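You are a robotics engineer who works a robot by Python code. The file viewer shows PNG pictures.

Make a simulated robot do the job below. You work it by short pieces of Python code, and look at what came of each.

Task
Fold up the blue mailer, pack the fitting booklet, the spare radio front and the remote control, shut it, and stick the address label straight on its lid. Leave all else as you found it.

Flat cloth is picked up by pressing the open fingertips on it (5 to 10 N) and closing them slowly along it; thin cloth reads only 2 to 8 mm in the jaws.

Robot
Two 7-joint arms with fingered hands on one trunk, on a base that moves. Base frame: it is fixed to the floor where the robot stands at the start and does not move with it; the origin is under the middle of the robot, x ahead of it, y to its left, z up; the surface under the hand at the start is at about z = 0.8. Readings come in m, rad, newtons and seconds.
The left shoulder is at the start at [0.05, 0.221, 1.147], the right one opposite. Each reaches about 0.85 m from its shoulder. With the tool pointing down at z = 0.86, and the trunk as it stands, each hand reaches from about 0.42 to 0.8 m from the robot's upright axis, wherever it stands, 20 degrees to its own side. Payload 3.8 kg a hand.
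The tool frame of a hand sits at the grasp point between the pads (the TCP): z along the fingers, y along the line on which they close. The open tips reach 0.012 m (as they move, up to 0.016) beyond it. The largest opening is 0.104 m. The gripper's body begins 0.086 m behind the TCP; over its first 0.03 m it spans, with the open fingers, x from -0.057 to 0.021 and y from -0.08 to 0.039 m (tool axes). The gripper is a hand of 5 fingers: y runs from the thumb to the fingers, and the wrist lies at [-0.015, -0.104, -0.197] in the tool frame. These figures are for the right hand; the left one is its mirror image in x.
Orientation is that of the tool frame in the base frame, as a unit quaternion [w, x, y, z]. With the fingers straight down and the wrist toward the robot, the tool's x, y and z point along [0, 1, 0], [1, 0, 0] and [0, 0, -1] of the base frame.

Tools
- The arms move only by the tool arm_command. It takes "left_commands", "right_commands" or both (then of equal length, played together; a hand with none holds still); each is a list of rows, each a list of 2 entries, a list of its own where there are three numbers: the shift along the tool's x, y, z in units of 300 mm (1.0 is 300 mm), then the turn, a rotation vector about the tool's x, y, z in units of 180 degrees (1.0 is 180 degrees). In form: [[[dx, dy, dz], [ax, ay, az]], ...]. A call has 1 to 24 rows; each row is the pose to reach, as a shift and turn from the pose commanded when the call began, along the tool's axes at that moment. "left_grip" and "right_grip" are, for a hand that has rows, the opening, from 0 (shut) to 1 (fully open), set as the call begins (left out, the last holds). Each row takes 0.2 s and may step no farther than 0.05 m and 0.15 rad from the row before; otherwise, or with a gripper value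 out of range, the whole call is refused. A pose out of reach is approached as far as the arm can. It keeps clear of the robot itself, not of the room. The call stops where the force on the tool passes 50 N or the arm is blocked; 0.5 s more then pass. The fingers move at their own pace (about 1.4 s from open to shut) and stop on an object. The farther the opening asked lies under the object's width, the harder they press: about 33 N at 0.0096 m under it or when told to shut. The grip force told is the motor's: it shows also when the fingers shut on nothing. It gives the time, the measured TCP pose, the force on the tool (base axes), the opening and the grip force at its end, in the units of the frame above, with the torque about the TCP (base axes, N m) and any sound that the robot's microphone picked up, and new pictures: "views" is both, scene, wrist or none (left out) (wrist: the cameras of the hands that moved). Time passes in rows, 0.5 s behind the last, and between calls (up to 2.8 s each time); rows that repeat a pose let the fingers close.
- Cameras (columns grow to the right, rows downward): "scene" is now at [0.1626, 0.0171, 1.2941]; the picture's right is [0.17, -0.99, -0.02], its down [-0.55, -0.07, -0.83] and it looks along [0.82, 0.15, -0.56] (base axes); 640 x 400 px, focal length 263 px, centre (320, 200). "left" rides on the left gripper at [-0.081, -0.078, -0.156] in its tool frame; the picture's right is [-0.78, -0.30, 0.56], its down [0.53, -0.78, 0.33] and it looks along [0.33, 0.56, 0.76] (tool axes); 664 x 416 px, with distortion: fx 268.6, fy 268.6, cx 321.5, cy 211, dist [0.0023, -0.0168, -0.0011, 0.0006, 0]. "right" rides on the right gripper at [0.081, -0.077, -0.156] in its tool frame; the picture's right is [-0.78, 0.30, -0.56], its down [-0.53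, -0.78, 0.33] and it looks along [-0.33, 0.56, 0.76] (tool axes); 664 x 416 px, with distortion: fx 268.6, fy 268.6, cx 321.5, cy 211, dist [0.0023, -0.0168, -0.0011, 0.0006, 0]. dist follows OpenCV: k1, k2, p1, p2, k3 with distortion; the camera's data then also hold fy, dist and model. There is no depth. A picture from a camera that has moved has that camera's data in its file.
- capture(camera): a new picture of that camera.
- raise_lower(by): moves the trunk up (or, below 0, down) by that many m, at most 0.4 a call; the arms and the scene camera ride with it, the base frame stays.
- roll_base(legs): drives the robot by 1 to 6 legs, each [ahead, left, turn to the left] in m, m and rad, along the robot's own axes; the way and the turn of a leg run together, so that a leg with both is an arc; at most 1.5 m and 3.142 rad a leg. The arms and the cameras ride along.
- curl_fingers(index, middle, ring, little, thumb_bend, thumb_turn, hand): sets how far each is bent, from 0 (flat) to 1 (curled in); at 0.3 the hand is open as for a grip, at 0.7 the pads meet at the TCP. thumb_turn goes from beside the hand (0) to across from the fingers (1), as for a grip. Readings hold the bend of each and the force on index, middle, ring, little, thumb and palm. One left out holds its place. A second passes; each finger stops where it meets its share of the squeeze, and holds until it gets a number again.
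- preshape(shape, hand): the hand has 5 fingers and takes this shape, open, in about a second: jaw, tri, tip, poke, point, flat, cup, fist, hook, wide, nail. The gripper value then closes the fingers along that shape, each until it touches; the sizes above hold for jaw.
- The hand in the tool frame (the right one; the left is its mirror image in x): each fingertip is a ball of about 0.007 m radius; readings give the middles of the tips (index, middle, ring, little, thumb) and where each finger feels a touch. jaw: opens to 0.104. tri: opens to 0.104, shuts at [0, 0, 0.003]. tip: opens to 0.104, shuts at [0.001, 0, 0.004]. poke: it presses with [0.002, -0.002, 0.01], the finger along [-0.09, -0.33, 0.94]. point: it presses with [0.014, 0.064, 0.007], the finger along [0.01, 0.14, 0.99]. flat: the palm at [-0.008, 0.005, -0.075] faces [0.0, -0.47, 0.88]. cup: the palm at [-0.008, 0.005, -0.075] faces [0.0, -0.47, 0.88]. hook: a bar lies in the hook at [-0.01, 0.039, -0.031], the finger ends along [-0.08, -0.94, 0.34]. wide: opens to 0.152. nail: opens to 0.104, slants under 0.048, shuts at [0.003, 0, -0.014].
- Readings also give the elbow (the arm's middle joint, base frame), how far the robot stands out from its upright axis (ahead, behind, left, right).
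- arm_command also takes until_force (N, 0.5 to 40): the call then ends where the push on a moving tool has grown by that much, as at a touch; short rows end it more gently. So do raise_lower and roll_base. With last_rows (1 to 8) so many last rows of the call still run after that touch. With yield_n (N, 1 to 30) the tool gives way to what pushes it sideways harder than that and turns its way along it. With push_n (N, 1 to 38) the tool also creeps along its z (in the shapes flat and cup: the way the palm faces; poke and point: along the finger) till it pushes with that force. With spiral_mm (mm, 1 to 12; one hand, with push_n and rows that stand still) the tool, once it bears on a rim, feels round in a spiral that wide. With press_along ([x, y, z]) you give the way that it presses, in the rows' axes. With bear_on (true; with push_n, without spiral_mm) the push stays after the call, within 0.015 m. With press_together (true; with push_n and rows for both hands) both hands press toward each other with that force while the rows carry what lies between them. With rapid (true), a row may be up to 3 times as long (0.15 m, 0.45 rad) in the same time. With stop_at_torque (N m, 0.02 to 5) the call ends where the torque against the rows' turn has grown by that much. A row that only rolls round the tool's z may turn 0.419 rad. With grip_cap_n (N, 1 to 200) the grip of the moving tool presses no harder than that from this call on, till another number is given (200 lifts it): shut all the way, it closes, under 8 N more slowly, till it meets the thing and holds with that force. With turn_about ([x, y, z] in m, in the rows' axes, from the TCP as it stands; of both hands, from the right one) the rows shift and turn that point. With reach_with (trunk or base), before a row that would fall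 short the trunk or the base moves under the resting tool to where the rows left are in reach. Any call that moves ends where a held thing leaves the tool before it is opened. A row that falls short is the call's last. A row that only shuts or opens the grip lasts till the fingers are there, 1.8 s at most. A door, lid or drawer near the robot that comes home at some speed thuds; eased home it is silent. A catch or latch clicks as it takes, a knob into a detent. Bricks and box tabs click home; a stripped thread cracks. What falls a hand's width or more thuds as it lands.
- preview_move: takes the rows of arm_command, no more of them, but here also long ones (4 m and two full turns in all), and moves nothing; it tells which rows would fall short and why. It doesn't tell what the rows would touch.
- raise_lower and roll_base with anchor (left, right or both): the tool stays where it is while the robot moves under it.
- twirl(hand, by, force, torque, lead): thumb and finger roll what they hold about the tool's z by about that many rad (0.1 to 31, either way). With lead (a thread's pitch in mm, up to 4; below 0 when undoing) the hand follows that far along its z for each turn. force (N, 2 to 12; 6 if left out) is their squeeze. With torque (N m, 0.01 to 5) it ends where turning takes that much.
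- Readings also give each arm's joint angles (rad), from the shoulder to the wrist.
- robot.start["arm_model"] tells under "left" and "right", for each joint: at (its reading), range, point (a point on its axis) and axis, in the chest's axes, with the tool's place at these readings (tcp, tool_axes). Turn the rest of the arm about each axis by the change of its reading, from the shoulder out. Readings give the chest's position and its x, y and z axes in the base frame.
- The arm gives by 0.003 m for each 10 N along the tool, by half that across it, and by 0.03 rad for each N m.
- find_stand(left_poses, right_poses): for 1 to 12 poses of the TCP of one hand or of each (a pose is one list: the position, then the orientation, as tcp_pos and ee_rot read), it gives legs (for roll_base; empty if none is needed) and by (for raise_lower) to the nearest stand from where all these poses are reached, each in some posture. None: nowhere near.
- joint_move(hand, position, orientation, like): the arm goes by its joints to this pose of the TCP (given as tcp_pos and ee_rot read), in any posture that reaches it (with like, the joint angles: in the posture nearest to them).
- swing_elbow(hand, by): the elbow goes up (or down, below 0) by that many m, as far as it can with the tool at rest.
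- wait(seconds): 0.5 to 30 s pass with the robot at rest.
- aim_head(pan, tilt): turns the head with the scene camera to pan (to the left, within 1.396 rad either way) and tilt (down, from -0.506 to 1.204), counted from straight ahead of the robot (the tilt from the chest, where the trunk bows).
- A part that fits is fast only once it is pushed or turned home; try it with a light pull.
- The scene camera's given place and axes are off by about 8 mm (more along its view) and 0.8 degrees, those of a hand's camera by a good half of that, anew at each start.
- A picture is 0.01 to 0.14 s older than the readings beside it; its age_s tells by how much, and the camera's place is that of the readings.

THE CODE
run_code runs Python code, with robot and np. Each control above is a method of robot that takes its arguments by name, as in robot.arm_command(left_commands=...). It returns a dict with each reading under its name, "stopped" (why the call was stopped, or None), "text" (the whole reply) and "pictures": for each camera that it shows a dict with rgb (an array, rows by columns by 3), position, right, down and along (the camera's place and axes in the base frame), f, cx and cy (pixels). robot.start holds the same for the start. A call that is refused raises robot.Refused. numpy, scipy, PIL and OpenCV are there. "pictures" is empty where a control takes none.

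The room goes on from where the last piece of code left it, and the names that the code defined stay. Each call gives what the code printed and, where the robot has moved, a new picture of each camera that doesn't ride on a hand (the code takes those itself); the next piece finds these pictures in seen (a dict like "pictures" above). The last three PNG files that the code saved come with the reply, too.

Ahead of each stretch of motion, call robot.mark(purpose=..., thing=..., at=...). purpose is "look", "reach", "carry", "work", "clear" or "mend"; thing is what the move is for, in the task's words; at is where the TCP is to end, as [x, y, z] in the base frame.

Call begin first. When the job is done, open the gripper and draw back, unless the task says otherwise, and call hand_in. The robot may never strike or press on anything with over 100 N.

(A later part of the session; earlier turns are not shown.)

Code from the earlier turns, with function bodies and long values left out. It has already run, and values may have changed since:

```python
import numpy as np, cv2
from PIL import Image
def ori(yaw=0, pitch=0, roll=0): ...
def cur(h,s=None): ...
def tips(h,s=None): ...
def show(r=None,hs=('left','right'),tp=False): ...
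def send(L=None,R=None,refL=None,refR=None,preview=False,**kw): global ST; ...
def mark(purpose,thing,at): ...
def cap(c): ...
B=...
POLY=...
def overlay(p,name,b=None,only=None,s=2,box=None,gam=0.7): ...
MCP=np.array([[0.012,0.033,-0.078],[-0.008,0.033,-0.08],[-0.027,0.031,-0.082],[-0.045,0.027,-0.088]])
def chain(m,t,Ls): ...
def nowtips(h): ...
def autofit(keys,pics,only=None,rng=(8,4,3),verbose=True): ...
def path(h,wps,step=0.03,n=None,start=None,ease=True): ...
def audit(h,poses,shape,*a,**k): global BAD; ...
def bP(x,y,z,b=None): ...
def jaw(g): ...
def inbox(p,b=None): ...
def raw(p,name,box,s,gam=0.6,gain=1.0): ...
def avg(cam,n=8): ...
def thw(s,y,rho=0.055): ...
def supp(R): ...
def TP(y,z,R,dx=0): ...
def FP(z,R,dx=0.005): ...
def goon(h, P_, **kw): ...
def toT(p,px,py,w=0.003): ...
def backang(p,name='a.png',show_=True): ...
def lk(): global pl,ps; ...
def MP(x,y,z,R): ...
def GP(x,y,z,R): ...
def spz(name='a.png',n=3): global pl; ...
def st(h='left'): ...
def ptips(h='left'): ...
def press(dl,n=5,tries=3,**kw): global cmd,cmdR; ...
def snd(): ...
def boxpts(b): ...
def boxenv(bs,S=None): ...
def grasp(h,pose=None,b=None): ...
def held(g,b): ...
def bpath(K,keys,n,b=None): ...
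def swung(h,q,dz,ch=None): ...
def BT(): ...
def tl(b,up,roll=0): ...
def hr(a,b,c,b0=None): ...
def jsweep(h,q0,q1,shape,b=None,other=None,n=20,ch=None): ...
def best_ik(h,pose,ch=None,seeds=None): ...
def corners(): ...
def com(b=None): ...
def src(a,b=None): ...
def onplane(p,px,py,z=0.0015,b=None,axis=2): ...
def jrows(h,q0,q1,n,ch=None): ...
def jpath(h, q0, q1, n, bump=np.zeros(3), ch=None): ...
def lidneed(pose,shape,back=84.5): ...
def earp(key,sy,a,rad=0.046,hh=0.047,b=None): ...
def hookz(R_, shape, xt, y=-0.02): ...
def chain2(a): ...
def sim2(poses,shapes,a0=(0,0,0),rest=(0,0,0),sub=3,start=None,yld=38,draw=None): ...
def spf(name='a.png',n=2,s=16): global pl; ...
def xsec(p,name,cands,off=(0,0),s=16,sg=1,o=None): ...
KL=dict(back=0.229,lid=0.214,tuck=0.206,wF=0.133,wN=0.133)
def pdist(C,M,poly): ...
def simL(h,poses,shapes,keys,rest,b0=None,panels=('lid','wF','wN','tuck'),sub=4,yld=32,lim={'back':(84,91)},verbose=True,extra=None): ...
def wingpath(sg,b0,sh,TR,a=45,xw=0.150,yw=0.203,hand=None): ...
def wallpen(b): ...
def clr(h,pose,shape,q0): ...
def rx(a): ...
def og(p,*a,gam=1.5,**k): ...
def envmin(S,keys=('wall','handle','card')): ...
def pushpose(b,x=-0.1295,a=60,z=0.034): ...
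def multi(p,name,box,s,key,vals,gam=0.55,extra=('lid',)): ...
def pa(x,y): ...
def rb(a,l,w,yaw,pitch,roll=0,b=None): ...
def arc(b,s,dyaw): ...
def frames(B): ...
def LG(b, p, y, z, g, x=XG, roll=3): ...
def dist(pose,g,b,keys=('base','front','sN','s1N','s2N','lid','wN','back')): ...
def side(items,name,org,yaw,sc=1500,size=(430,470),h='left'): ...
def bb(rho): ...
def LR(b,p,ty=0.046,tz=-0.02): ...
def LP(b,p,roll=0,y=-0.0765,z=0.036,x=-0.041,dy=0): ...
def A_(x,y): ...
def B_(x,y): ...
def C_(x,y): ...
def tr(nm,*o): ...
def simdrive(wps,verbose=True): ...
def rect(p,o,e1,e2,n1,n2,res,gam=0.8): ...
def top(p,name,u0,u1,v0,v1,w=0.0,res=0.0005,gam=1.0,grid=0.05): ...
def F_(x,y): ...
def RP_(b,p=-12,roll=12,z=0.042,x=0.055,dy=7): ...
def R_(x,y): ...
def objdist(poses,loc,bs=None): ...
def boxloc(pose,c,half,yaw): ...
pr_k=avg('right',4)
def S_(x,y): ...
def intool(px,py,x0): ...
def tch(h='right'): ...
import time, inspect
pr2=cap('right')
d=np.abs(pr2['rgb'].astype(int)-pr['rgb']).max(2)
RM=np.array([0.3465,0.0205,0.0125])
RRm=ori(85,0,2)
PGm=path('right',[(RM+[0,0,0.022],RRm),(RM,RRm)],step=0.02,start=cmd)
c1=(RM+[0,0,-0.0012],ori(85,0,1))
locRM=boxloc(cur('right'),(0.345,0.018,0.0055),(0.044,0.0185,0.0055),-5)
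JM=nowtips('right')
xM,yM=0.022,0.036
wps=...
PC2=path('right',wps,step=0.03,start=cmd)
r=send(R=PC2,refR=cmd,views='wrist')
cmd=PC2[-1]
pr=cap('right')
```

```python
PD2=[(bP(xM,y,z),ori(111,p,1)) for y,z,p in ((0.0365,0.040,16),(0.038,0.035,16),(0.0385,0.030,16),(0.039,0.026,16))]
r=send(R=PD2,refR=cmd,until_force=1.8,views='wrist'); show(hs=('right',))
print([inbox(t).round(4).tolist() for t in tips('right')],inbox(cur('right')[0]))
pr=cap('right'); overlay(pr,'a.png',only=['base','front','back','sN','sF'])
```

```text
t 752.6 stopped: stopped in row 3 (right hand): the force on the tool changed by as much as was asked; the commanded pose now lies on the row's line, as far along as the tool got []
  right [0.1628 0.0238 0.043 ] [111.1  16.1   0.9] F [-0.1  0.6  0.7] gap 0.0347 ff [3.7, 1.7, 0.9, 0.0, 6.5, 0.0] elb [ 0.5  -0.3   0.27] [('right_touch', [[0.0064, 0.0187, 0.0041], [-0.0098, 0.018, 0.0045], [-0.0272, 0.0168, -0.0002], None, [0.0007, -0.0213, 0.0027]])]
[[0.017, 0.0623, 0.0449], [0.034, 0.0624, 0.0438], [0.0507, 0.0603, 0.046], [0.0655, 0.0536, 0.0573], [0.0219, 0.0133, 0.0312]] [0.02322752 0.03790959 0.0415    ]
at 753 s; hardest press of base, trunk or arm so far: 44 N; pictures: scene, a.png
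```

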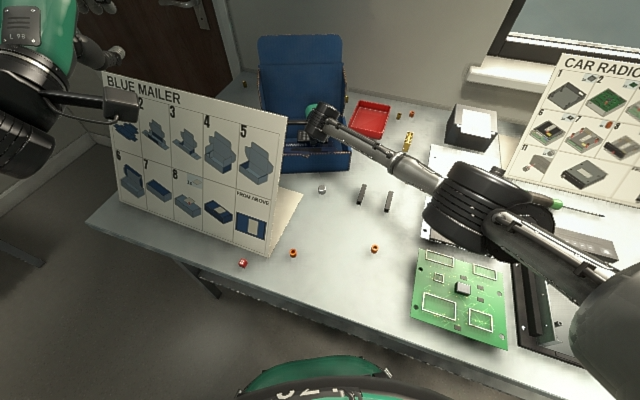

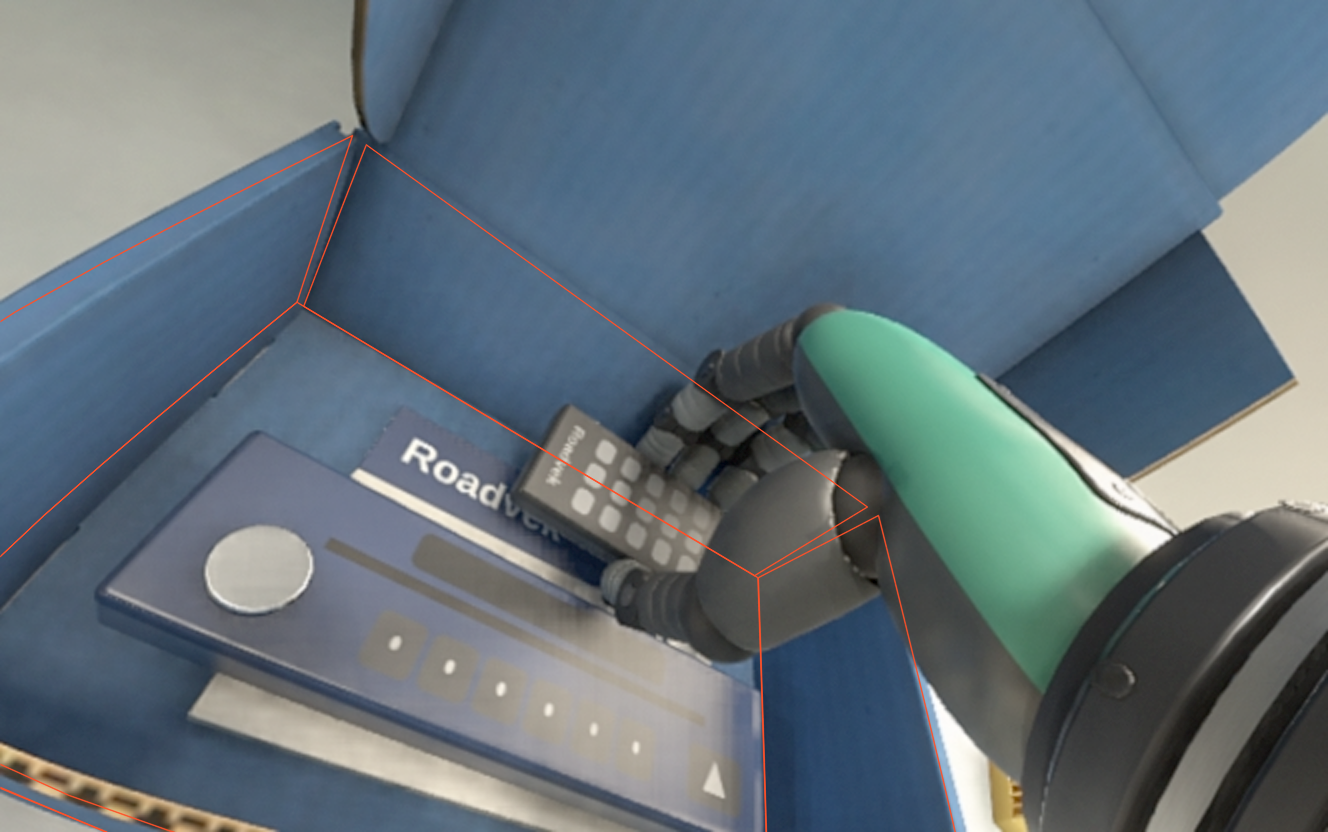

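```python
c0=cur('right')
PD2=[(c0[0]+bP(0,dy,dz)-bP(0,0,0),c0[1]) for dy,dz in ((0.001,-0.006),(0.002,-0.011),(0.002,-0.015))]
r=send(R=PD2,until_force=2.6,views='wrist'); show(hs=('right',))
print([inbox(t).round(4).tolist() for t in tips('right')],inbox(cur('right')[0]))
pr=cap('right'); overlay(pr,'a.png',only=['base','front','back','sN','sF'])
```

```text
t 753.6 stopped: stopped in row 2 (right hand): the force on the tool changed by as much as was asked; the commanded pose now lies on the row's line, as far along as the tool got []
  right [0.1618 0.0233 0.0404] [111.1  16.1   0.9] F [1.  0.3 0.1] gap 0.0339 ff [3.4, 1.7, 0.8, 0.1, 5.7, 0.1] elb [ 0.5  -0.3   0.27] [('right_touch', [[0.0059, 0.0178, 0.0035], [-0.0121, 0.018, 0.0044], [-0.027, 0.0167, -0.0002], None, [0.0003, -0.0216, 0.0036]])]
[[0.0167, 0.061, 0.0416], [0.034, 0.0611, 0.041], [0.0492, 0.0605, 0.0448], [0.0644, 0.0535, 0.0547], [0.0216, 0.0119, 0.0286]] [0.0221266  0.03782024 0.0389    ]
at 754 s; hardest press of base, trunk or arm so far: 44 N; pictures: scene, a.png
```

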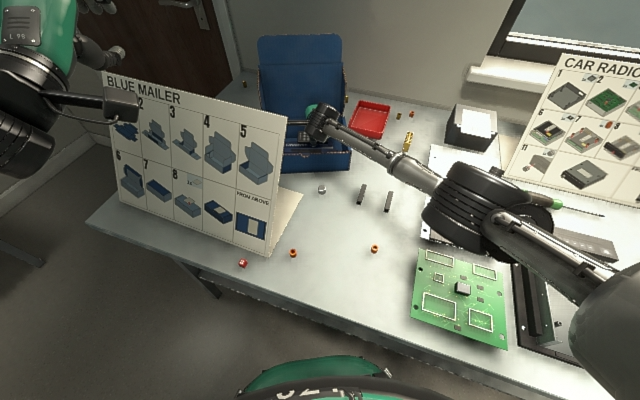

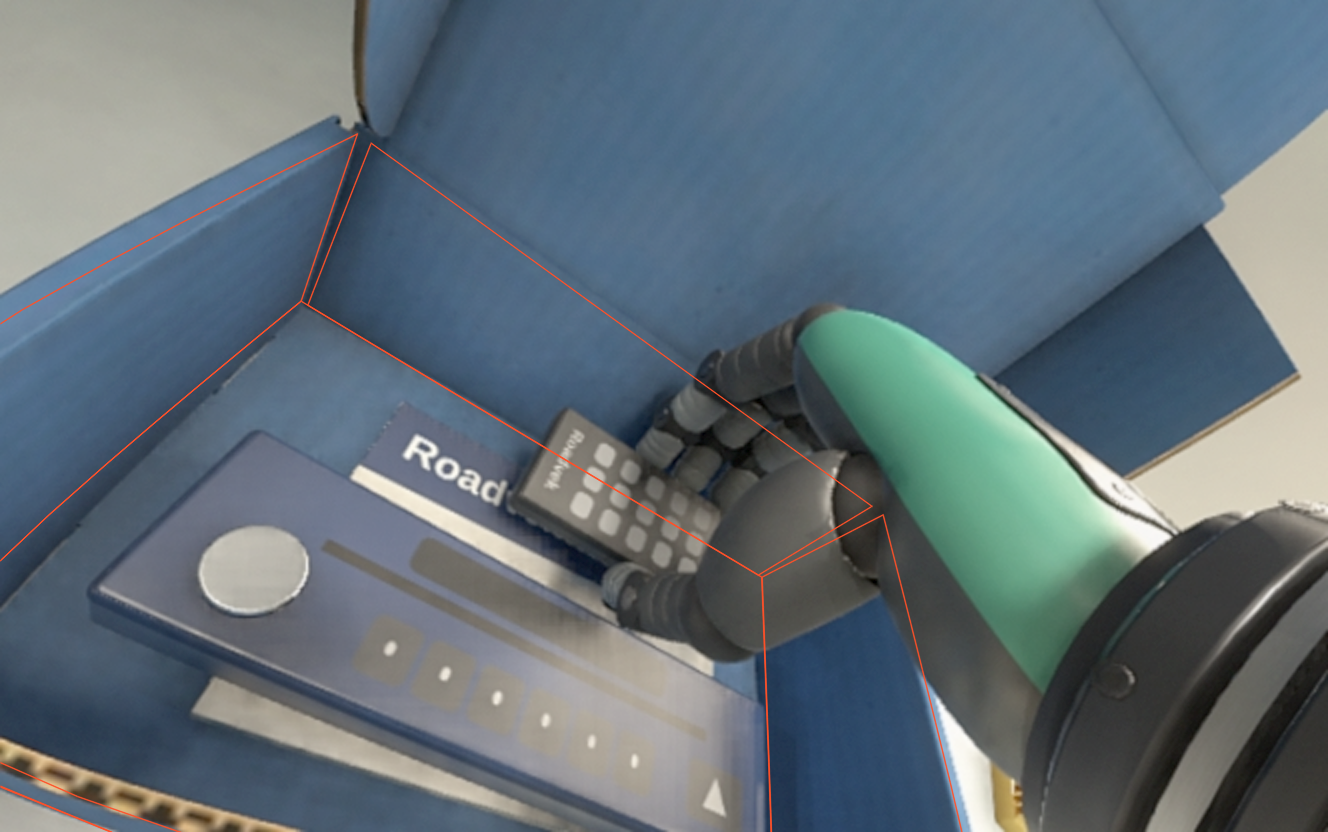

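```python
c0=cur('right'); Rb=frames(B)['base'][:3,:3]; bx,by,bz=Rb.T
mark('clear','remote control',c0[0]+0.05*bz-0.02*by)
PR=[(c0[0]+0.001*bz,c0[1]),(c0[0]+0.002*bz,c0[1]),(c0[0]+0.003*bz,c0[1]),(c0[0]+0.008*bz-0.001*by,c0[1]),(c0[0]+0.025*bz-0.008*by,c0[1]),(c0[0]+0.045*bz-0.018*by,ori(111,15,1))]
S,q=audit('right',PR,jaw(0.42),bs=B)
r=send(R=PR,right_grip=0.29,views='wrist'); cmd=PR[-1]; show(hs=('right',))
pr=cap('right'); overlay(pr,'a.png',only=['base','front','back','sN','sF'])
ps=cap('scene'); raw(ps,'b.png',(220,20,480,300),4)
```

```text
right err 0.000 {'back': (-0.005, 'f0', 0), 'lid': (-0.003, 'f0', 0), 'card': (0.03, 'wrist', 5)} min|j6| 0.78 limit j2 0.50 q [ 1.06  0.2  -1.05  1.04  0.17 -0.96  1.02]
t 755.3 stopped: None []
  right [0.169  0.0048 0.0859] [111.1  15.1   1.1] F [-0.6 -0.4 -0.3] gap 0.0438 ff [0.1, 0.1, 0.0, 0.0, 0.0, 0.0] elb [ 0.53 -0.29  0.27] []
at 755 s; hardest press of base, trunk or arm so far: 44 N; pictures: scene, a.png, b.png
```

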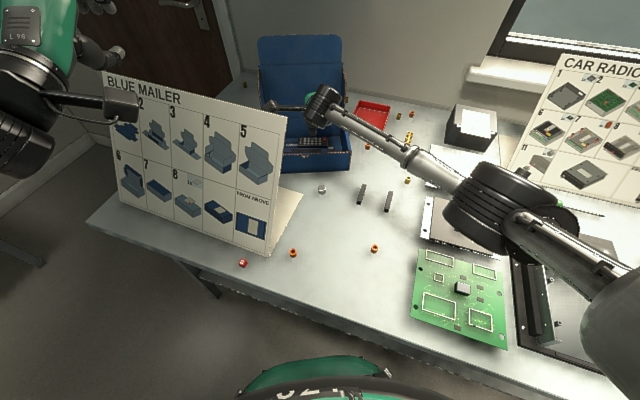

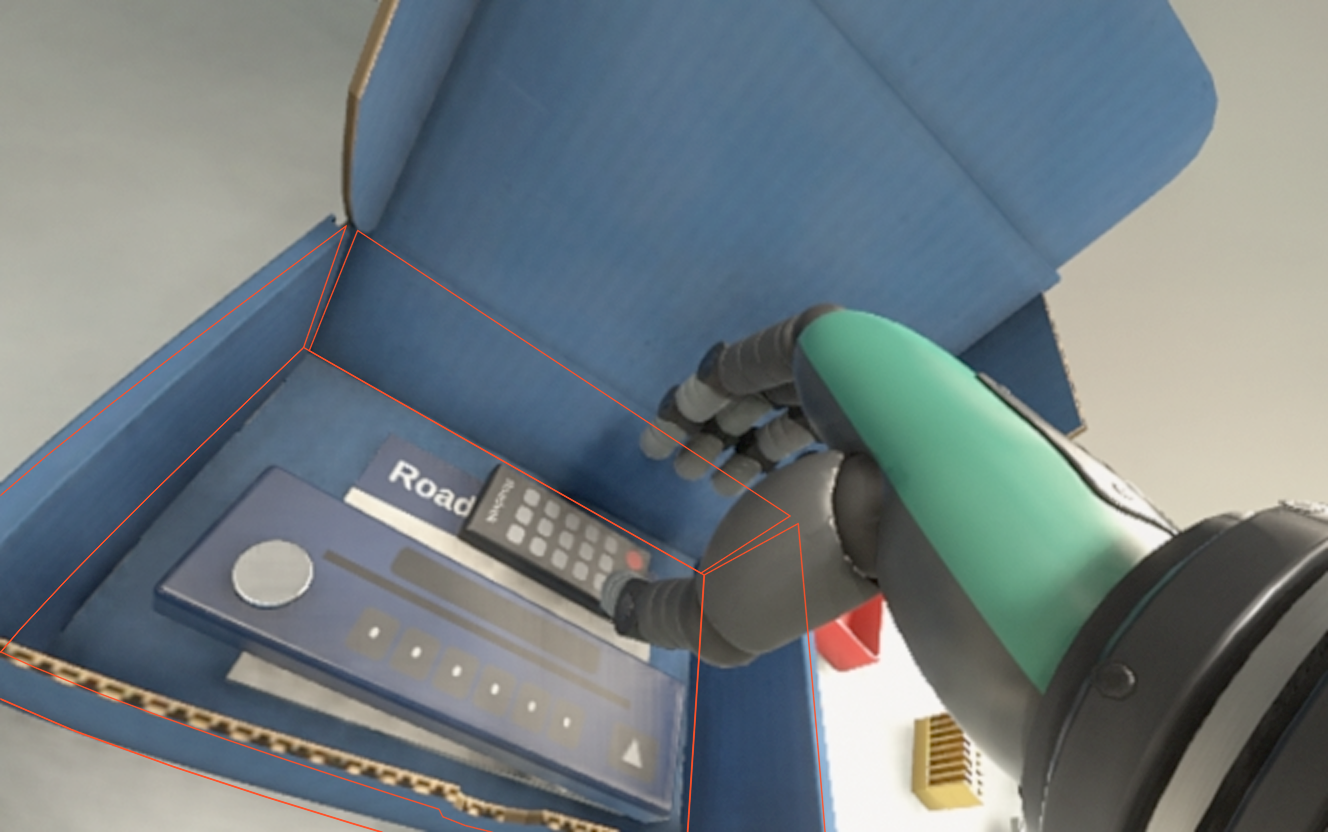

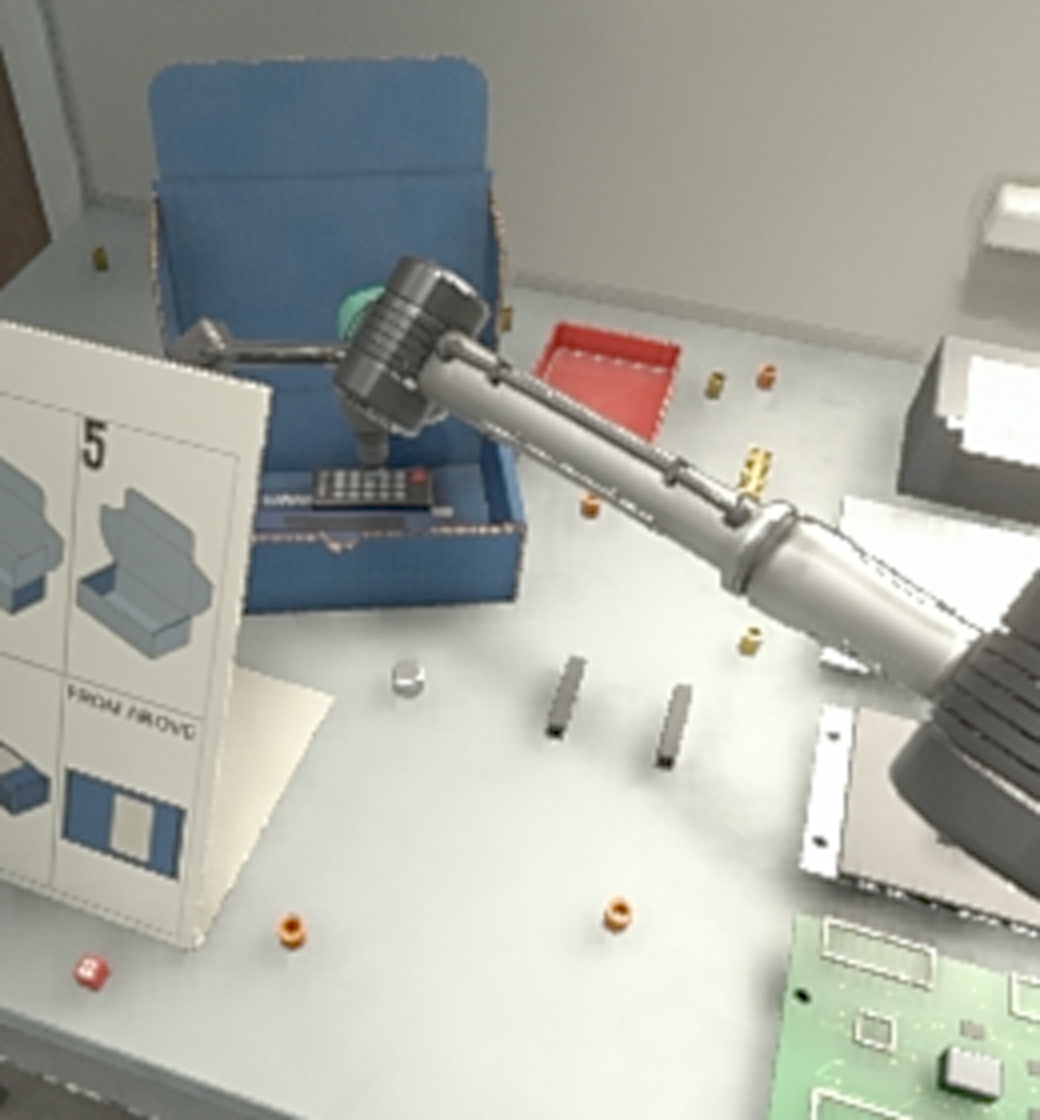

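```python
pr=avg('right',4); ps=avg('scene',4)
print({k:(np.round(np.array(v).min(0),4).tolist(),np.round(np.array(v).max(0),4).tolist()) for k,v in POLY.items()})
print(POLY['tuck'], POLY['wN'])
```

```text
{'base': ([-0.117, -0.075], [0.117, 0.075]), 'front': ([-0.1145, -0.1445], [0.1145, -0.075]), 'back': ([-0.1145, 0.075], [0.1145, 0.1435]), 'lid': ([-0.1068, 0.1435], [0.1068, 0.2885]), 'tuck': ([-0.103, 0.2885], [0.103, 0.3535]), 'eFN': ([-0.185, -0.1425], [-0.1145, -0.078]), 'eBN': ([-0.185, 0.078], [-0.1145, 0.1425]), 'sN': ([-0.188, -0.075], [-0.117, 0.075]), 's1N': ([-0.194, -0.0715], [-0.188, 0.0715]), 's2N': ([-0.264, -0.0715], [-0.194, 0.0715]), 'wN': ([-0.168, 0.147], [-0.1068, 0.28]), 'eFF': ([0.1145, -0.1425], [0.185, -0.078]), 'eBF': ([0.1145, 0.078], [0.185, 0.1425]), 'sF': ([0.117, -0.075], [0.188, 0.075]), 's1F': ([0.188, -0.0715], [0.194, 0.0715]), 's2F': ([0.194, -0.0715], [0.264, 0.0715]), 'wF': ([0.1068, 0.147], [0.168, 0.28])}
[(-0.103, 0.2885), (0.103, 0.2885), (0.103, 0.338), (0.098, 0.349), (0.088, 0.3535), (-0.088, 0.3535), (-0.098, 0.349), (-0.103, 0.338)] [(-0.1068, 0.147), (-0.135, 0.158), (-0.155, 0.18), (-0.168, 0.208), (-0.168, 0.261), (-0.1068, 0.28)]
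at 755 s; hardest press of base, trunk or arm so far: 44 N; pictures: none, as the robot has not moved
```

```python
Bold=dict(B)
autofit(['u','v','yaw','back','lid','tuck'],[pr,ps],only=['front','lid','tuck','sN','sF'],rng=(6,4,3))
overlay(pr,'a.png',only=['base','front','back','sN','sF','lid','tuck','wN','wF'])
overlay(ps,'b.png',only=['base','front','back','sN','sF','lid','tuck','wN','wF'],s=5,box=(230,20,380,190))
for q in [(272,465),(155,590),(672,805),(685,683)]: print(onplane(pr,q[0]/2-.25,q[1]/2-.25,0.024).round(4))
print(KL)
```

```text
{'u': 0.1541, 'v': -0.017, 'yaw': 23.0, 'back': 83.5, 'lid': -0.7, 'tuck': 0.9} n [32, 88] med 0.51
[-0.0909  0.0052  0.024 ]
[-0.0943 -0.0428  0.024 ]
[ 0.0872 -0.053   0.024 ]
[ 0.0901 -0.0077  0.024 ]
{'back': 0.229, 'lid': 0.214, 'tuck': 0.206, 'wF': 0.133, 'wN': 0.133}
at 755 s; hardest press of base, trunk or arm so far: 44 N; pictures: a.png, b.png
```

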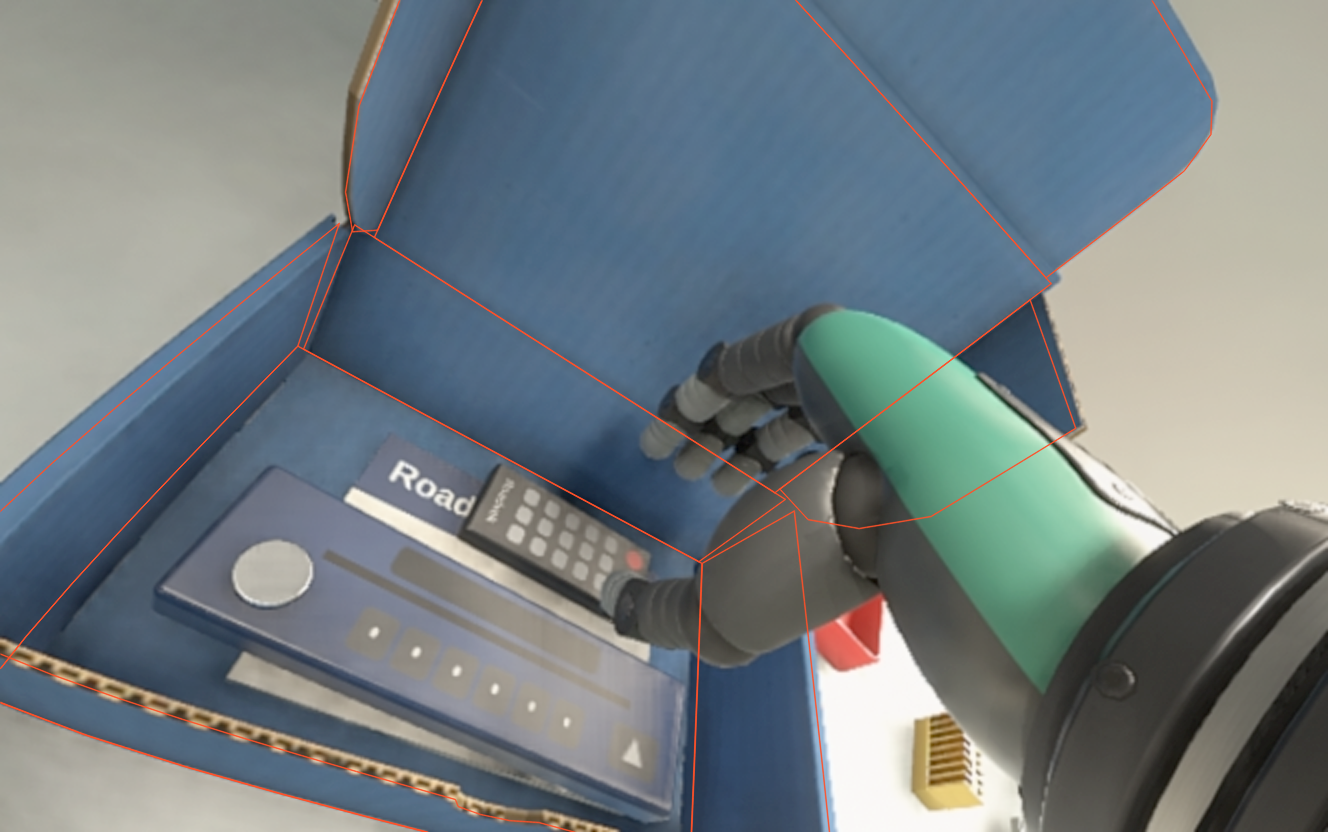

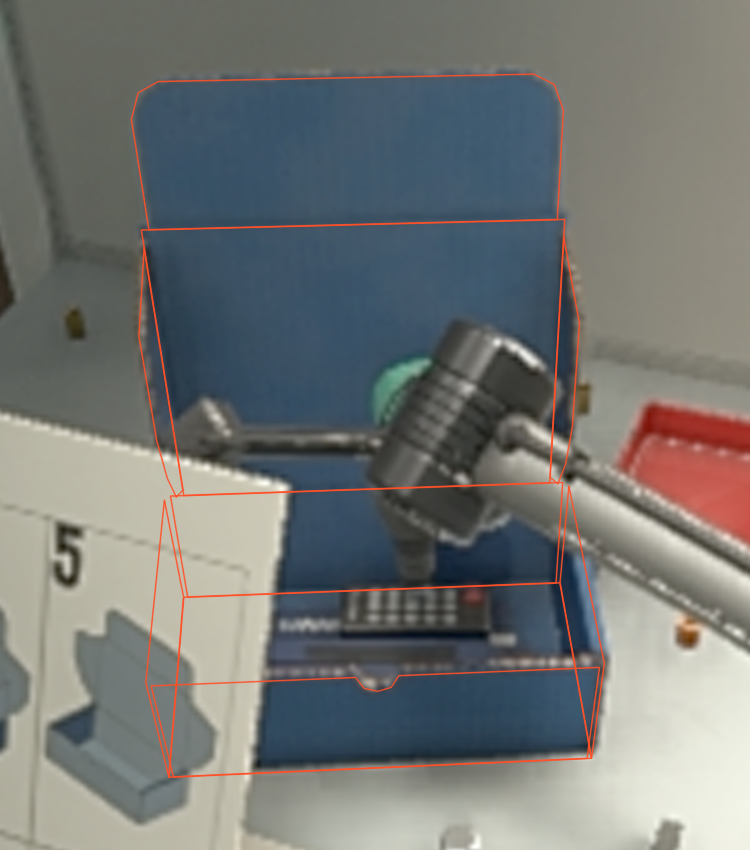

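```python
import math
def rot2(a): c,s=math.cos(a),math.sin(a);return np.array([[c,-s],[s,c]])
def hand2(gap,thumbgap=None):
    # capsules in tool (y,z): finger, thumb, palm
    t=np.array([-0.011,gap/2+0.007,0.004]);c=chain(MCP[1],t,np.array([0.044,0.025,0.02]))
    C=[(c[0][1:],c[1][1:],0.009,'fp'),(c[1][1:],c[2][1:],0.008,'fm'),(c[2][1:],c[3][1:],0.007,'fd')]
    g=gap if thumbgap is None else thumbgap
    b=np.array([-0.035,-0.095]);t=np.array([-g/2-0.007,0.003]);d=np.linalg.norm(t-b);n=np.array([-(t-b)[1],(t-b)[0]])/d
    bu=np.sqrt(max(0.108**2-d*d,0))*0.25;k=b+(t-b)*0.42+n*bu*0.8;ip=b+(t-b)*0.78+n*bu*0.7
    C+=[(b,k,0.016,'th'),(k,ip,0.010,'tm'),(ip,t,0.0075,'td'),(np.array([0.02,-0.088]),np.array([-0.015,-0.105]),0.017,'palm')]
    return C
def place2(C,y,z,pitch):
    a=math.radians(pitch);Y=np.array([math.cos(a),math.sin(a)]);Z=np.array([math.sin(a),-math.cos(a)]);o=np.array([y,z])
    return np.array([[o+p[0]*Y+p[1]*Z,o+q_[0]*Y+q_[1]*Z] for p,q_,r_,n in C])
def geo2(q):
    R=rot2(q[2]);o=q[:2];P0=o+R@[0.075,0.0015];a1=q[2]+q[3];H=P0+0.0685*np.array([math.cos(a1),math.sin(a1)]);a2=a1+q[4];C=H+0.145*np.array([math.cos(a2),math.sin(a2)]);a3=a2+q[5];E=C+0.065*np.array([math.cos(a3),math.sin(a3)])
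    return o,R,P0,H,C,E
def segseg(A,Bb,c,d):
    # many segments A-Bb against one c-d: closest points
    u=Bb-A;v=d-c;uu=(u*u).sum(1);vv=v@v;best=None
    cand=[]
    for P,s in ((A,0.),(Bb,1.)):
        t=np.clip((P-c)@v/vv,0,1);cand.append((P,c+t[:,None]*v,np.full(len(A),s),t))
    for Q,t in ((c,0.),(d,1.)):
        s=np.clip(((Q-A)*u).sum(1)/uu,0,1);cand.append((A+s[:,None]*u,np.tile(Q,(len(A),1)),s,np.full(len(A),t)))
    D=np.array([((x[0]-x[1])**2).sum(1) for x in cand]);j=D.argmin(0);i=np.arange(len(A))
    return [np.array([x[k] for x in cand])[j,i] for k in range(4)]
def sim2(traj,q0,rest,mu=0.9,mut=0.55,mub=0.5,Wt=1.7,My=0.2,nrel=260,verbose=True,kc=1500.,out=None):
    q=np.array(q0,float);rest=np.array(rest,float);kk=My/math.radians(32);Mf=kk*math.radians(7);fr=np.zeros(3);tg={};v=np.zeros(6)
    m=np.array([3e4,3e4,500,250,220,22.])*1.0;Hprev=None;res=[]
    for it,(y,z,pi,gap) in enumerate(traj):
        C=hand2(gap);Hn=place2(C,y,z,pi);rad=np.array([c[2] for c in C]);H0=Hn if Hprev is None else Hprev;Hl=H0
        for s_ in range(nrel):
            Hh=H0+(Hn-H0)*min(1,(s_+1)/(nrel*0.8));dH=Hh-Hl;Hl=Hh
            o,R,P0,H,Cc,E=geo2(q);piv=[o,P0,H,Cc];F=np.zeros(6);info=[]
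            def J(P,lev):
                Jm=np.zeros((2,6));Jm[0,0]=Jm[1,1]=1
                for k in range(lev+1): d=P-piv[k];Jm[0,2+k]=-d[1];Jm[1,2+k]=d[0]
                return Jm
            new={}
            def con(key,Jm,n,pen,vo,mu_,k_):
                t=np.array([-n[1],n[0]]);N=k_*pen;f=tg.get(key,0.)-k_*0.7*((Jm@v-vo)@t);f=max(-mu_*N,min(mu_*N,f));new[key]=f;F[:]+=Jm.T@(N*n+f*t);return N,f
            F+=J(o+R@[-0.003,0.018],0).T@[0,-Wt];F+=J((H+Cc)/2,2).T@[0,-0.22];F+=J((E+Cc)/2,3).T@[0,-0.06]
            for k,yy in enumerate((-0.0765,0.0765)):
                P=o+R@[yy,0]
                if P[1]<0: con(('t',k),J(P,0),np.array([0,1.]),-P[1],0,mut,8000.)
            for lev,(c,d,L) in ((2,(H,Cc,0.145)),(3,(Cc,E,0.065))):
                Pa,Pb,s,t=segseg(Hh[:,0],Hh[:,1],c,d);D=np.linalg.norm(Pa-Pb,axis=1)
                for i in np.nonzero(D<rad+0.0015+0.0)[0]:
                    if s[i]==0 and C[i][3] in('fm','fd','tm','td'): continue
                    if lev==3 and t[i]==0: continue
                    n=(Pb[i]-Pa[i])/(D[i]+1e-9);N,f=con((lev,i),J(Pb[i],lev),n,rad[i]+0.0015-D[i],dH[i,0]*(1-s[i])+dH[i,1]*s[i],mu,kc);info.append('%s-%s%d %.1f/%.1f'%(C[i][3],'lid' if lev==2 else 'tuck',(1-t[i] if lev==2 else t[i])*L*1000,N,f))
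            # tuck against the front wall
            a,b_=o+R@[-0.075,0.002],o+R@[-0.075,0.0695]
            Pa,Pb,s,t=segseg(a[None],b_[None],Cc,E);D=np.linalg.norm(Pa-Pb)
            if D<0.003:
                N,f=con('fw',J(Pb[0],3)-J(Pb[0],0),(Pb[0]-Pa[0])/(D+1e-9),0.003-D,0,mub,6000.);info.append('wall %.1f/%.1f'%(N,f))
            tg=new;e=q[3:]-rest;y_=math.radians(32);rest+=np.sign(e)*np.maximum(0,abs(e)-y_);fr=np.clip(fr+8*v[3:],-Mf,Mf);F[3:]-=kk*(q[3:]-rest)+fr
            F[3]+=-15*(max(0,q[3]-math.radians(90.5))-max(0,math.radians(82)-q[3]))
            v=0.9*v+F/m;q=q+v
        Hprev=Hn;phi=180-math.degrees(q[2]+q[3]+q[4]);El=R.T@(E-o)
        res.append((q.copy(),Hn,rad))
        if verbose: print(it,'hand %.0f %.0f p%.0f g%.0f'%(y*1e3,z*1e3,pi,gap*1e3),'| Y %.1f rho %.1f back %.0f phi %.0f tau %.0f tip %.0f %.0f'%(q[0]*1e3,math.degrees(q[2]),math.degrees(q[3]),phi,math.degrees(q[5]),El[0]*1e3,El[1]*1e3),info)
    return res,rest
def draw2(res,name,sc=900,cols=5):
    ims=[]
    for q,Hn,rad in res:
        im=np.full((330,280,3),255,np.uint8);px=lambda P:(int(160+P[0]*sc),int(320-P[1]*sc));o,R,P0,H,Cc,E=geo2(q)
        for (a,b_),r_ in zip(Hn,rad): cv2.line(im,px(a),px(b_),(120,170,120),int(2*r_*sc))
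        cv2.polylines(im,[np.array([px(p) for p in (o+R@[-0.075,0.0695],o+R@[-0.075,0.0015],P0,H,Cc,E)],np.int32)],False,(0,0,255),2);cv2.line(im,(0,321),(280,321),(0,0,0),1);ims.append(im)
    while len(ims)%cols: ims.append(np.full_like(ims[0],255))
    Image.fromarray(np.vstack([np.hstack(ims[i:i+cols]) for i in range(0,len(ims),cols)])).save(name)
def tipat(P,pitch,gap,which=1):
    a=math.radians(pitch);Y=np.array([math.cos(a),math.sin(a)]);Z=np.array([math.sin(a),-math.cos(a)])
    return tuple(np.array(P)-which*(gap/2+0.007)*Y-0.004*Z)+(pitch,gap)
q00=np.array([0,-0.0001,0,*np.radians([83.5,-0.7,0.9])]);r00=np.radians([84,-0.7,0.9])
o_,R_,P0_,H_,C_,E_=geo2(q00);print(H_,C_,E_)
def arc(tau,s,off=0.0075,phi=97.2):
    a=math.radians(180-phi);C=H_+0.145*np.array([math.cos(a),math.sin(a)]);a+=math.radians(tau);return C+s*np.array([math.cos(a),math.sin(a)])+off*np.array([math.sin(a),-math.cos(a)])
t0=time.time()
tr_=[tipat(arc(0,0.056,0.022),62,0.06),tipat(arc(0,0.056,0.016),62,0.06)]+[tipat(arc(t,s,o),p,0.06) for t,s,o,p in ((5,0.056,0.013,66),(12,0.056,0.011,72),(20,0.055,0.009,76),(30,0.054,0.008,78),(42,0.053,0.007,76),(55,0.052,0.006,72),(70,0.052,0.006,68),(85,0.052,0.006,64),(100,0.052,0.006,60))]
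res,rs=sim2(tr_,q00,r00);draw2(res,'a.png');print(time.time()-t0,np.degrees(rs))
```

```text
[0.08275442 0.06945967] [0.10092774 0.2133163 ] [0.10806047 0.27792377]
0 hand 109 235 p62 g60 | Y -0.0 rho -0.0 back 83 phi 98 tau 4 tip 109 278 ['td-lid12 0.5/0.0', 'fm-tuck65 0.3/-0.1']
1 hand 103 236 p62 g60 | Y -0.1 rho 0.0 back 84 phi 97 tau 4 tip 103 278 ['fm-tuck65 0.2/-0.1']
2 hand 97 237 p66 g60 | Y -0.1 rho -0.0 back 85 phi 95 tau 5 tip 95 279 ['td-lid13 1.1/-0.4', 'fm-tuck65 0.8/-0.7']
3 hand 92 236 p72 g60 | Y -0.0 rho -0.1 back 84 phi 94 tau 10 tip 84 279 ['td-lid14 1.9/-1.7', 'fm-tuck65 1.3/-1.1']
4 hand 85 234 p76 g60 | Y -0.0 rho -0.2 back 84 phi 92 tau 14 tip 73 278 ['td-lid16 1.7/-1.5', 'fm-tuck65 3.2/-0.2']
5 hand 76 231 p78 g60 | Y -0.0 rho -0.3 back 84 phi 89 tau 14 tip 61 277 ['td-lid19 0.7/-0.6', 'fm-tuck65 6.0/1.8']
6 hand 64 226 p76 g60 | Y 0.0 rho -0.4 back 84 phi 87 tau 19 tip 48 274 ['fm-tuck65 7.6/3.8']
7 hand 51 219 p72 g60 | Y 0.1 rho -0.4 back 83 phi 87 tau 32 tip 39 268 ['fm-tuck65 7.0/4.5']
8 hand 40 210 p68 g60 | Y 0.1 rho -0.3 back 83 phi 87 tau 45 tip 29 258 ['fm-tuck65 3.4/3.1', 'fd-tuck34 1.3/1.1']
9 hand 32 199 p64 g60 | Y 0.2 rho -0.5 back 82 phi 83 tau 47 tip 14 251 ['fp-tuck65 1.5/1.3', 'fm-tuck65 1.0/0.8', 'fd-tuck24 5.7/4.9']
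10 hand 27 187 p60 g60 | Y 7.3 rho 1.0 back 83 phi 79 tau 54 tip 0 241 ['fp-tuck65 2.5/0.3', 'fm-tuck30 3.7/2.2', 'fd-tuck13 7.1/3.1']
3.2969086170196533 [84.         -0.7        26.42965232]
at 755 s; hardest press of base, trunk or arm so far: 44 N; pictures: a.png
```

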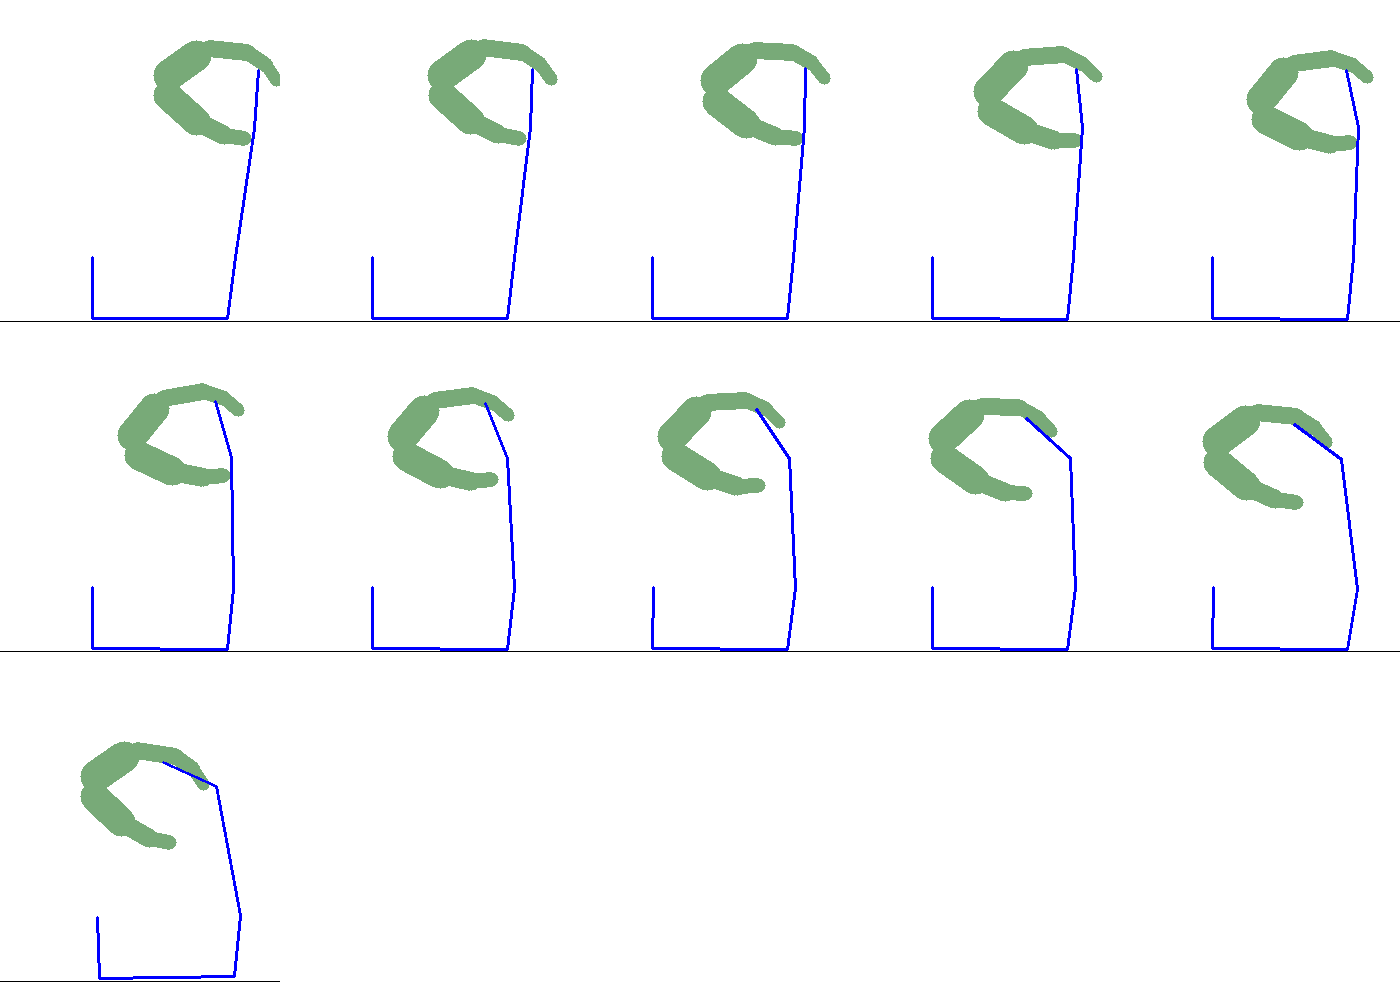

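```python
s=inspect.getsource(sim2)
s=s.replace("Hprev=None;res=[]","Hprev=None;res=[];dh=np.zeros(2);vh=np.zeros(2)")
s=s.replace("Hh=H0+(Hn-H0)*min(1,(s_+1)/(nrel*0.8));","Hh=H0+(Hn-H0)*min(1,(s_+1)/(nrel*0.75))+dh;Fh=np.zeros(2);")
s=s.replace("mu,kc);info","mu,kc);Fh-=N*n+f*np.array([-n[1],n[0]]);info")
s=s.replace("v=0.9*v+F/m;q=q+v","v=0.9*v+F/m;q=q+v;vh=0.8*vh+(Fh-kh*dh)/4e4;dh=dh+vh")
s=s.replace("kc=1500.","kc=6000.,kh=1200.").replace("Hl=H0\n","Hl=H0+dh\n").replace("res.append((q.copy(),Hn,rad))","res.append((q.copy(),Hh,rad))").replace("nrel=260","nrel=400")
s=s.replace("m=np.array([3e4,3e4,500,250,220,22.])*1.0","m=np.array([3e4,3e4,900,500,350,35.])")
exec(s);SIM2SRC=s
def edgeat(P,pitch,gap,back):
    # hand pose that puts the underside of the finger, 'back' m from the tip's middle, on point P
    C=hand2(gap);a,b_=C[2][0],C[2][1];d=(b_-a)/np.linalg.norm(b_-a);n=np.array([-d[1],d[0]]);p=b_-back*d+n*0.0085
    an=math.radians(pitch);Y=np.array([math.cos(an),math.sin(an)]);Z=np.array([math.sin(an),-math.cos(an)])
    return tuple(np.array(P)-p[0]*Y-p[1]*Z)+(pitch,gap)
for g in (0.104,0.08,0.06):
    C=hand2(g);print(g,[round(math.degrees(math.atan2((c[1]-c[0])[0],(c[1]-c[0])[1]))) for c in C[:3]])
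def tipE(tau,phi,press=0.0):
    P=arc(tau,0.065,0,phi);return P-press*np.array([0,1.])
for mu in (0.9,0.6):
    K=[(0,97,-0.003),(0,96,0.001),(1,88,0.002),(3,80,0.003),(8,78,0.006),(18,80,0.006),(30,83,0.005),(45,87,0.004),(60,91,0.003),(75,94,0.003),(90,96,0.003),(105,97,0.003)]
    tr_=[edgeat(tipE(t,p,pr_),60,0.104,0.008) for t,p,pr_ in K]
    res,rs=sim2(tr_,q00,r00,mu=mu);print(np.degrees(rs))
    if mu==0.9: draw2(res,'a.png',cols=6)
```

```text
0.104 [25, 14, 5]
0.08 [24, 2, -15]
0.06 [21, -7, -27]
0 hand 86 236 p60 g104 | Y -0.0 rho -0.0 back 83 phi 97 tau 1 tip 108 278 []
1 hand 83 233 p60 g104 | Y -0.0 rho -0.1 back 84 phi 97 tau 1 tip 107 278 ['fd-tuck65 1.5/0.4']
2 hand 52 233 p60 g104 | Y -0.0 rho -0.1 back 88 phi 90 tau 1 tip 76 280 ['fd-tuck65 2.9/1.1']
3 hand 21 228 p60 g104 | Y 0.0 rho -0.2 back 90 phi 82 tau 1 tip 43 278 ['fd-tuck65 4.7/2.6']
4 hand 8 222 p60 g104 | Y 0.1 rho -0.4 back 90 phi 78 tau 2 tip 29 275 ['fd-tuck65 7.2/4.7']
5 hand 5 219 p60 g104 | Y 0.2 rho -0.4 back 88 phi 80 tau 14 tip 25 272 ['fd-tuck65 6.9/5.0']
6 hand 4 216 p60 g104 | Y 0.2 rho -0.4 back 86 phi 82 tau 24 tip 24 268 ['fd-tuck65 6.6/4.8']
7 hand 5 209 p60 g104 | Y 0.2 rho -0.4 back 83 phi 85 tau 39 tip 25 261 ['fd-tuck65 5.7/4.3']
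8 hand 7 200 p60 g104 | Y 0.3 rho -1.5 back 82 phi 89 tau 54 tip 23 249 ['fd-tuck65 4.4/3.8']
9 hand 9 188 p60 g104 | Y 0.4 rho -3.0 back 82 phi 91 tau 71 tip 19 234 ['fd-tuck57 4.2/3.1']
10 hand 11 173 p60 g104 | Y 0.4 rho -4.1 back 82 phi 93 tau 88 tip 18 216 ['fd-tuck56 4.3/1.7']
11 hand 14 157 p60 g104 | Y 0.5 rho -4.6 back 82 phi 94 tau 105 tip 21 196 ['fd-tuck54 4.4/0.4']
[84.         -0.7        73.23493692]
0 hand 86 236 p60 g104 | Y -0.0 rho -0.0 back 83 phi 97 tau 1 tip 108 278 []
1 hand 83 233 p60 g104 | Y -0.0 rho -0.1 back 84 phi 97 tau 1 tip 107 278 ['fd-tuck65 1.5/0.4']
2 hand 52 233 p60 g104 | Y -0.0 rho -0.1 back 88 phi 90 tau 1 tip 76 280 ['fd-tuck65 2.9/1.1']
3 hand 21 228 p60 g104 | Y 0.0 rho -0.2 back 90 phi 82 tau 1 tip 43 278 ['fd-tuck65 4.7/2.6']
4 hand 8 222 p60 g104 | Y 0.0 rho -0.1 back 91 phi 76 tau 2 tip 20 273 ['fm-tuck65 2.4/0.8']
5 hand 5 219 p60 g104 | Y 0.0 rho -0.1 back 91 phi 75 tau 2 tip 16 272 ['fm-tuck65 3.8/1.6']
6 hand 4 216 p60 g104 | Y 0.1 rho -0.3 back 91 phi 74 tau 3 tip 13 271 ['fm-tuck65 5.8/3.0']
7 hand 5 209 p60 g104 | Y 0.3 rho -0.4 back 87 phi 78 tau 21 tip 12 266 ['fm-tuck65 6.8/4.0']
8 hand 7 200 p60 g104 | Y 0.3 rho -0.3 back 84 phi 81 tau 38 tip 12 257 ['fm-tuck65 5.9/3.6']
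9 hand 9 188 p60 g104 | Y 0.3 rho -0.3 back 84 phi 77 tau 41 tip -5 248 ['fp-tuck65 5.7/2.5']
10 hand 11 173 p60 g104 | Y 0.3 rho -0.3 back 82 phi 80 tau 61 tip -3 232 ['fp-tuck65 4.1/2.4', 'fd-tuck21 0.5/0.2']
11 hand 14 157 p60 g104 | Y 0.6 rho -3.6 back 82 phi 79 tau 78 tip -16 208 ['fd-tuck18 12.6/3.1']
[84.         -0.7        45.64483033]
at 755 s; hardest press of base, trunk or arm so far: 44 N; pictures: a.png
```

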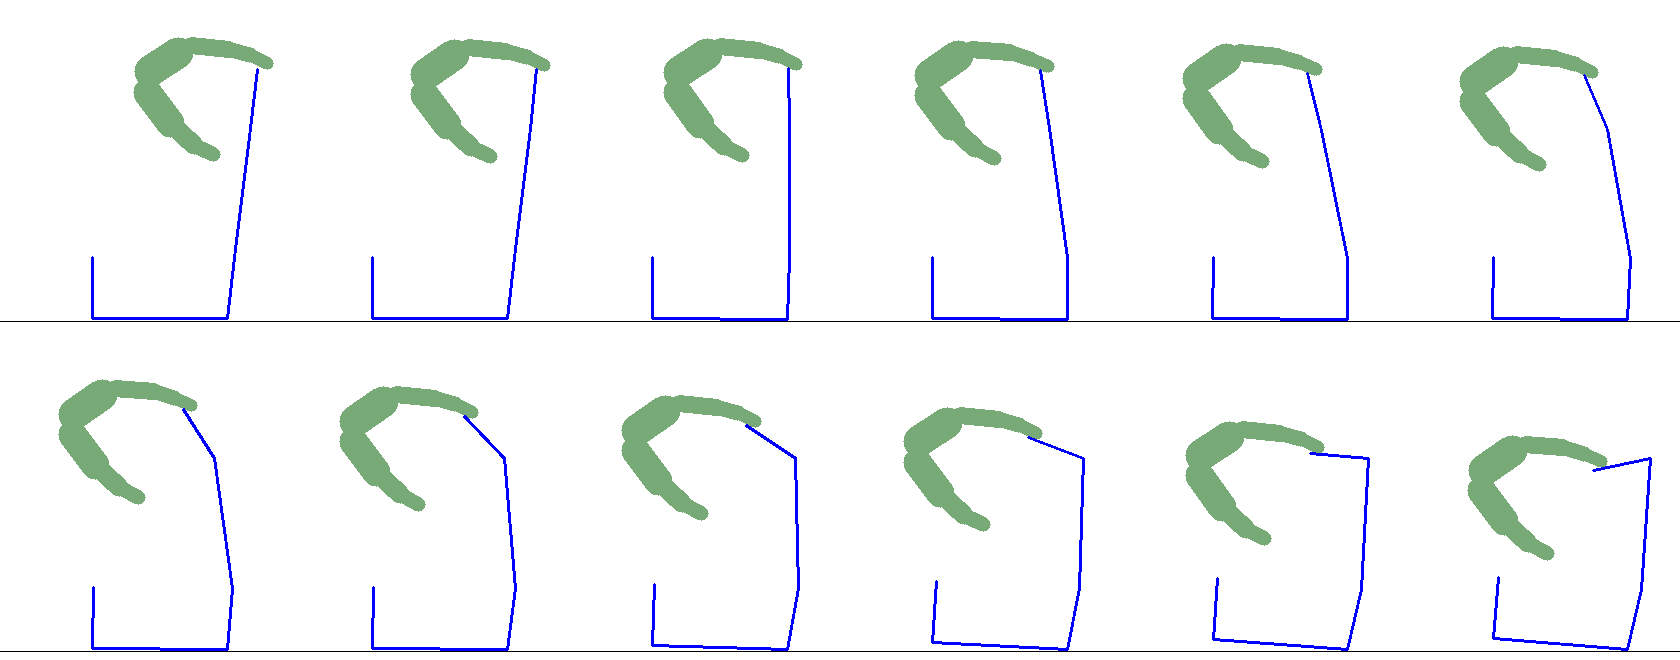

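```python
raw(pr2,'a.png',(300,135,440,255),9)
raw(pr,'b.png',(300,135,440,255),9)
raw(pr_k,'c.png',(300,135,440,255),9)
print(nowtips('right'))
```

```text
[[ 0.0065  0.0289  0.0039]
 [-0.0107  0.0289  0.0042]
 [-0.0274  0.029   0.0005]
 [-0.0422  0.0328 -0.0116]
 [-0.0005 -0.0304  0.0029]]
at 755 s; hardest press of base, trunk or arm so far: 44 N; pictures: a.png, b.png, c.png
```

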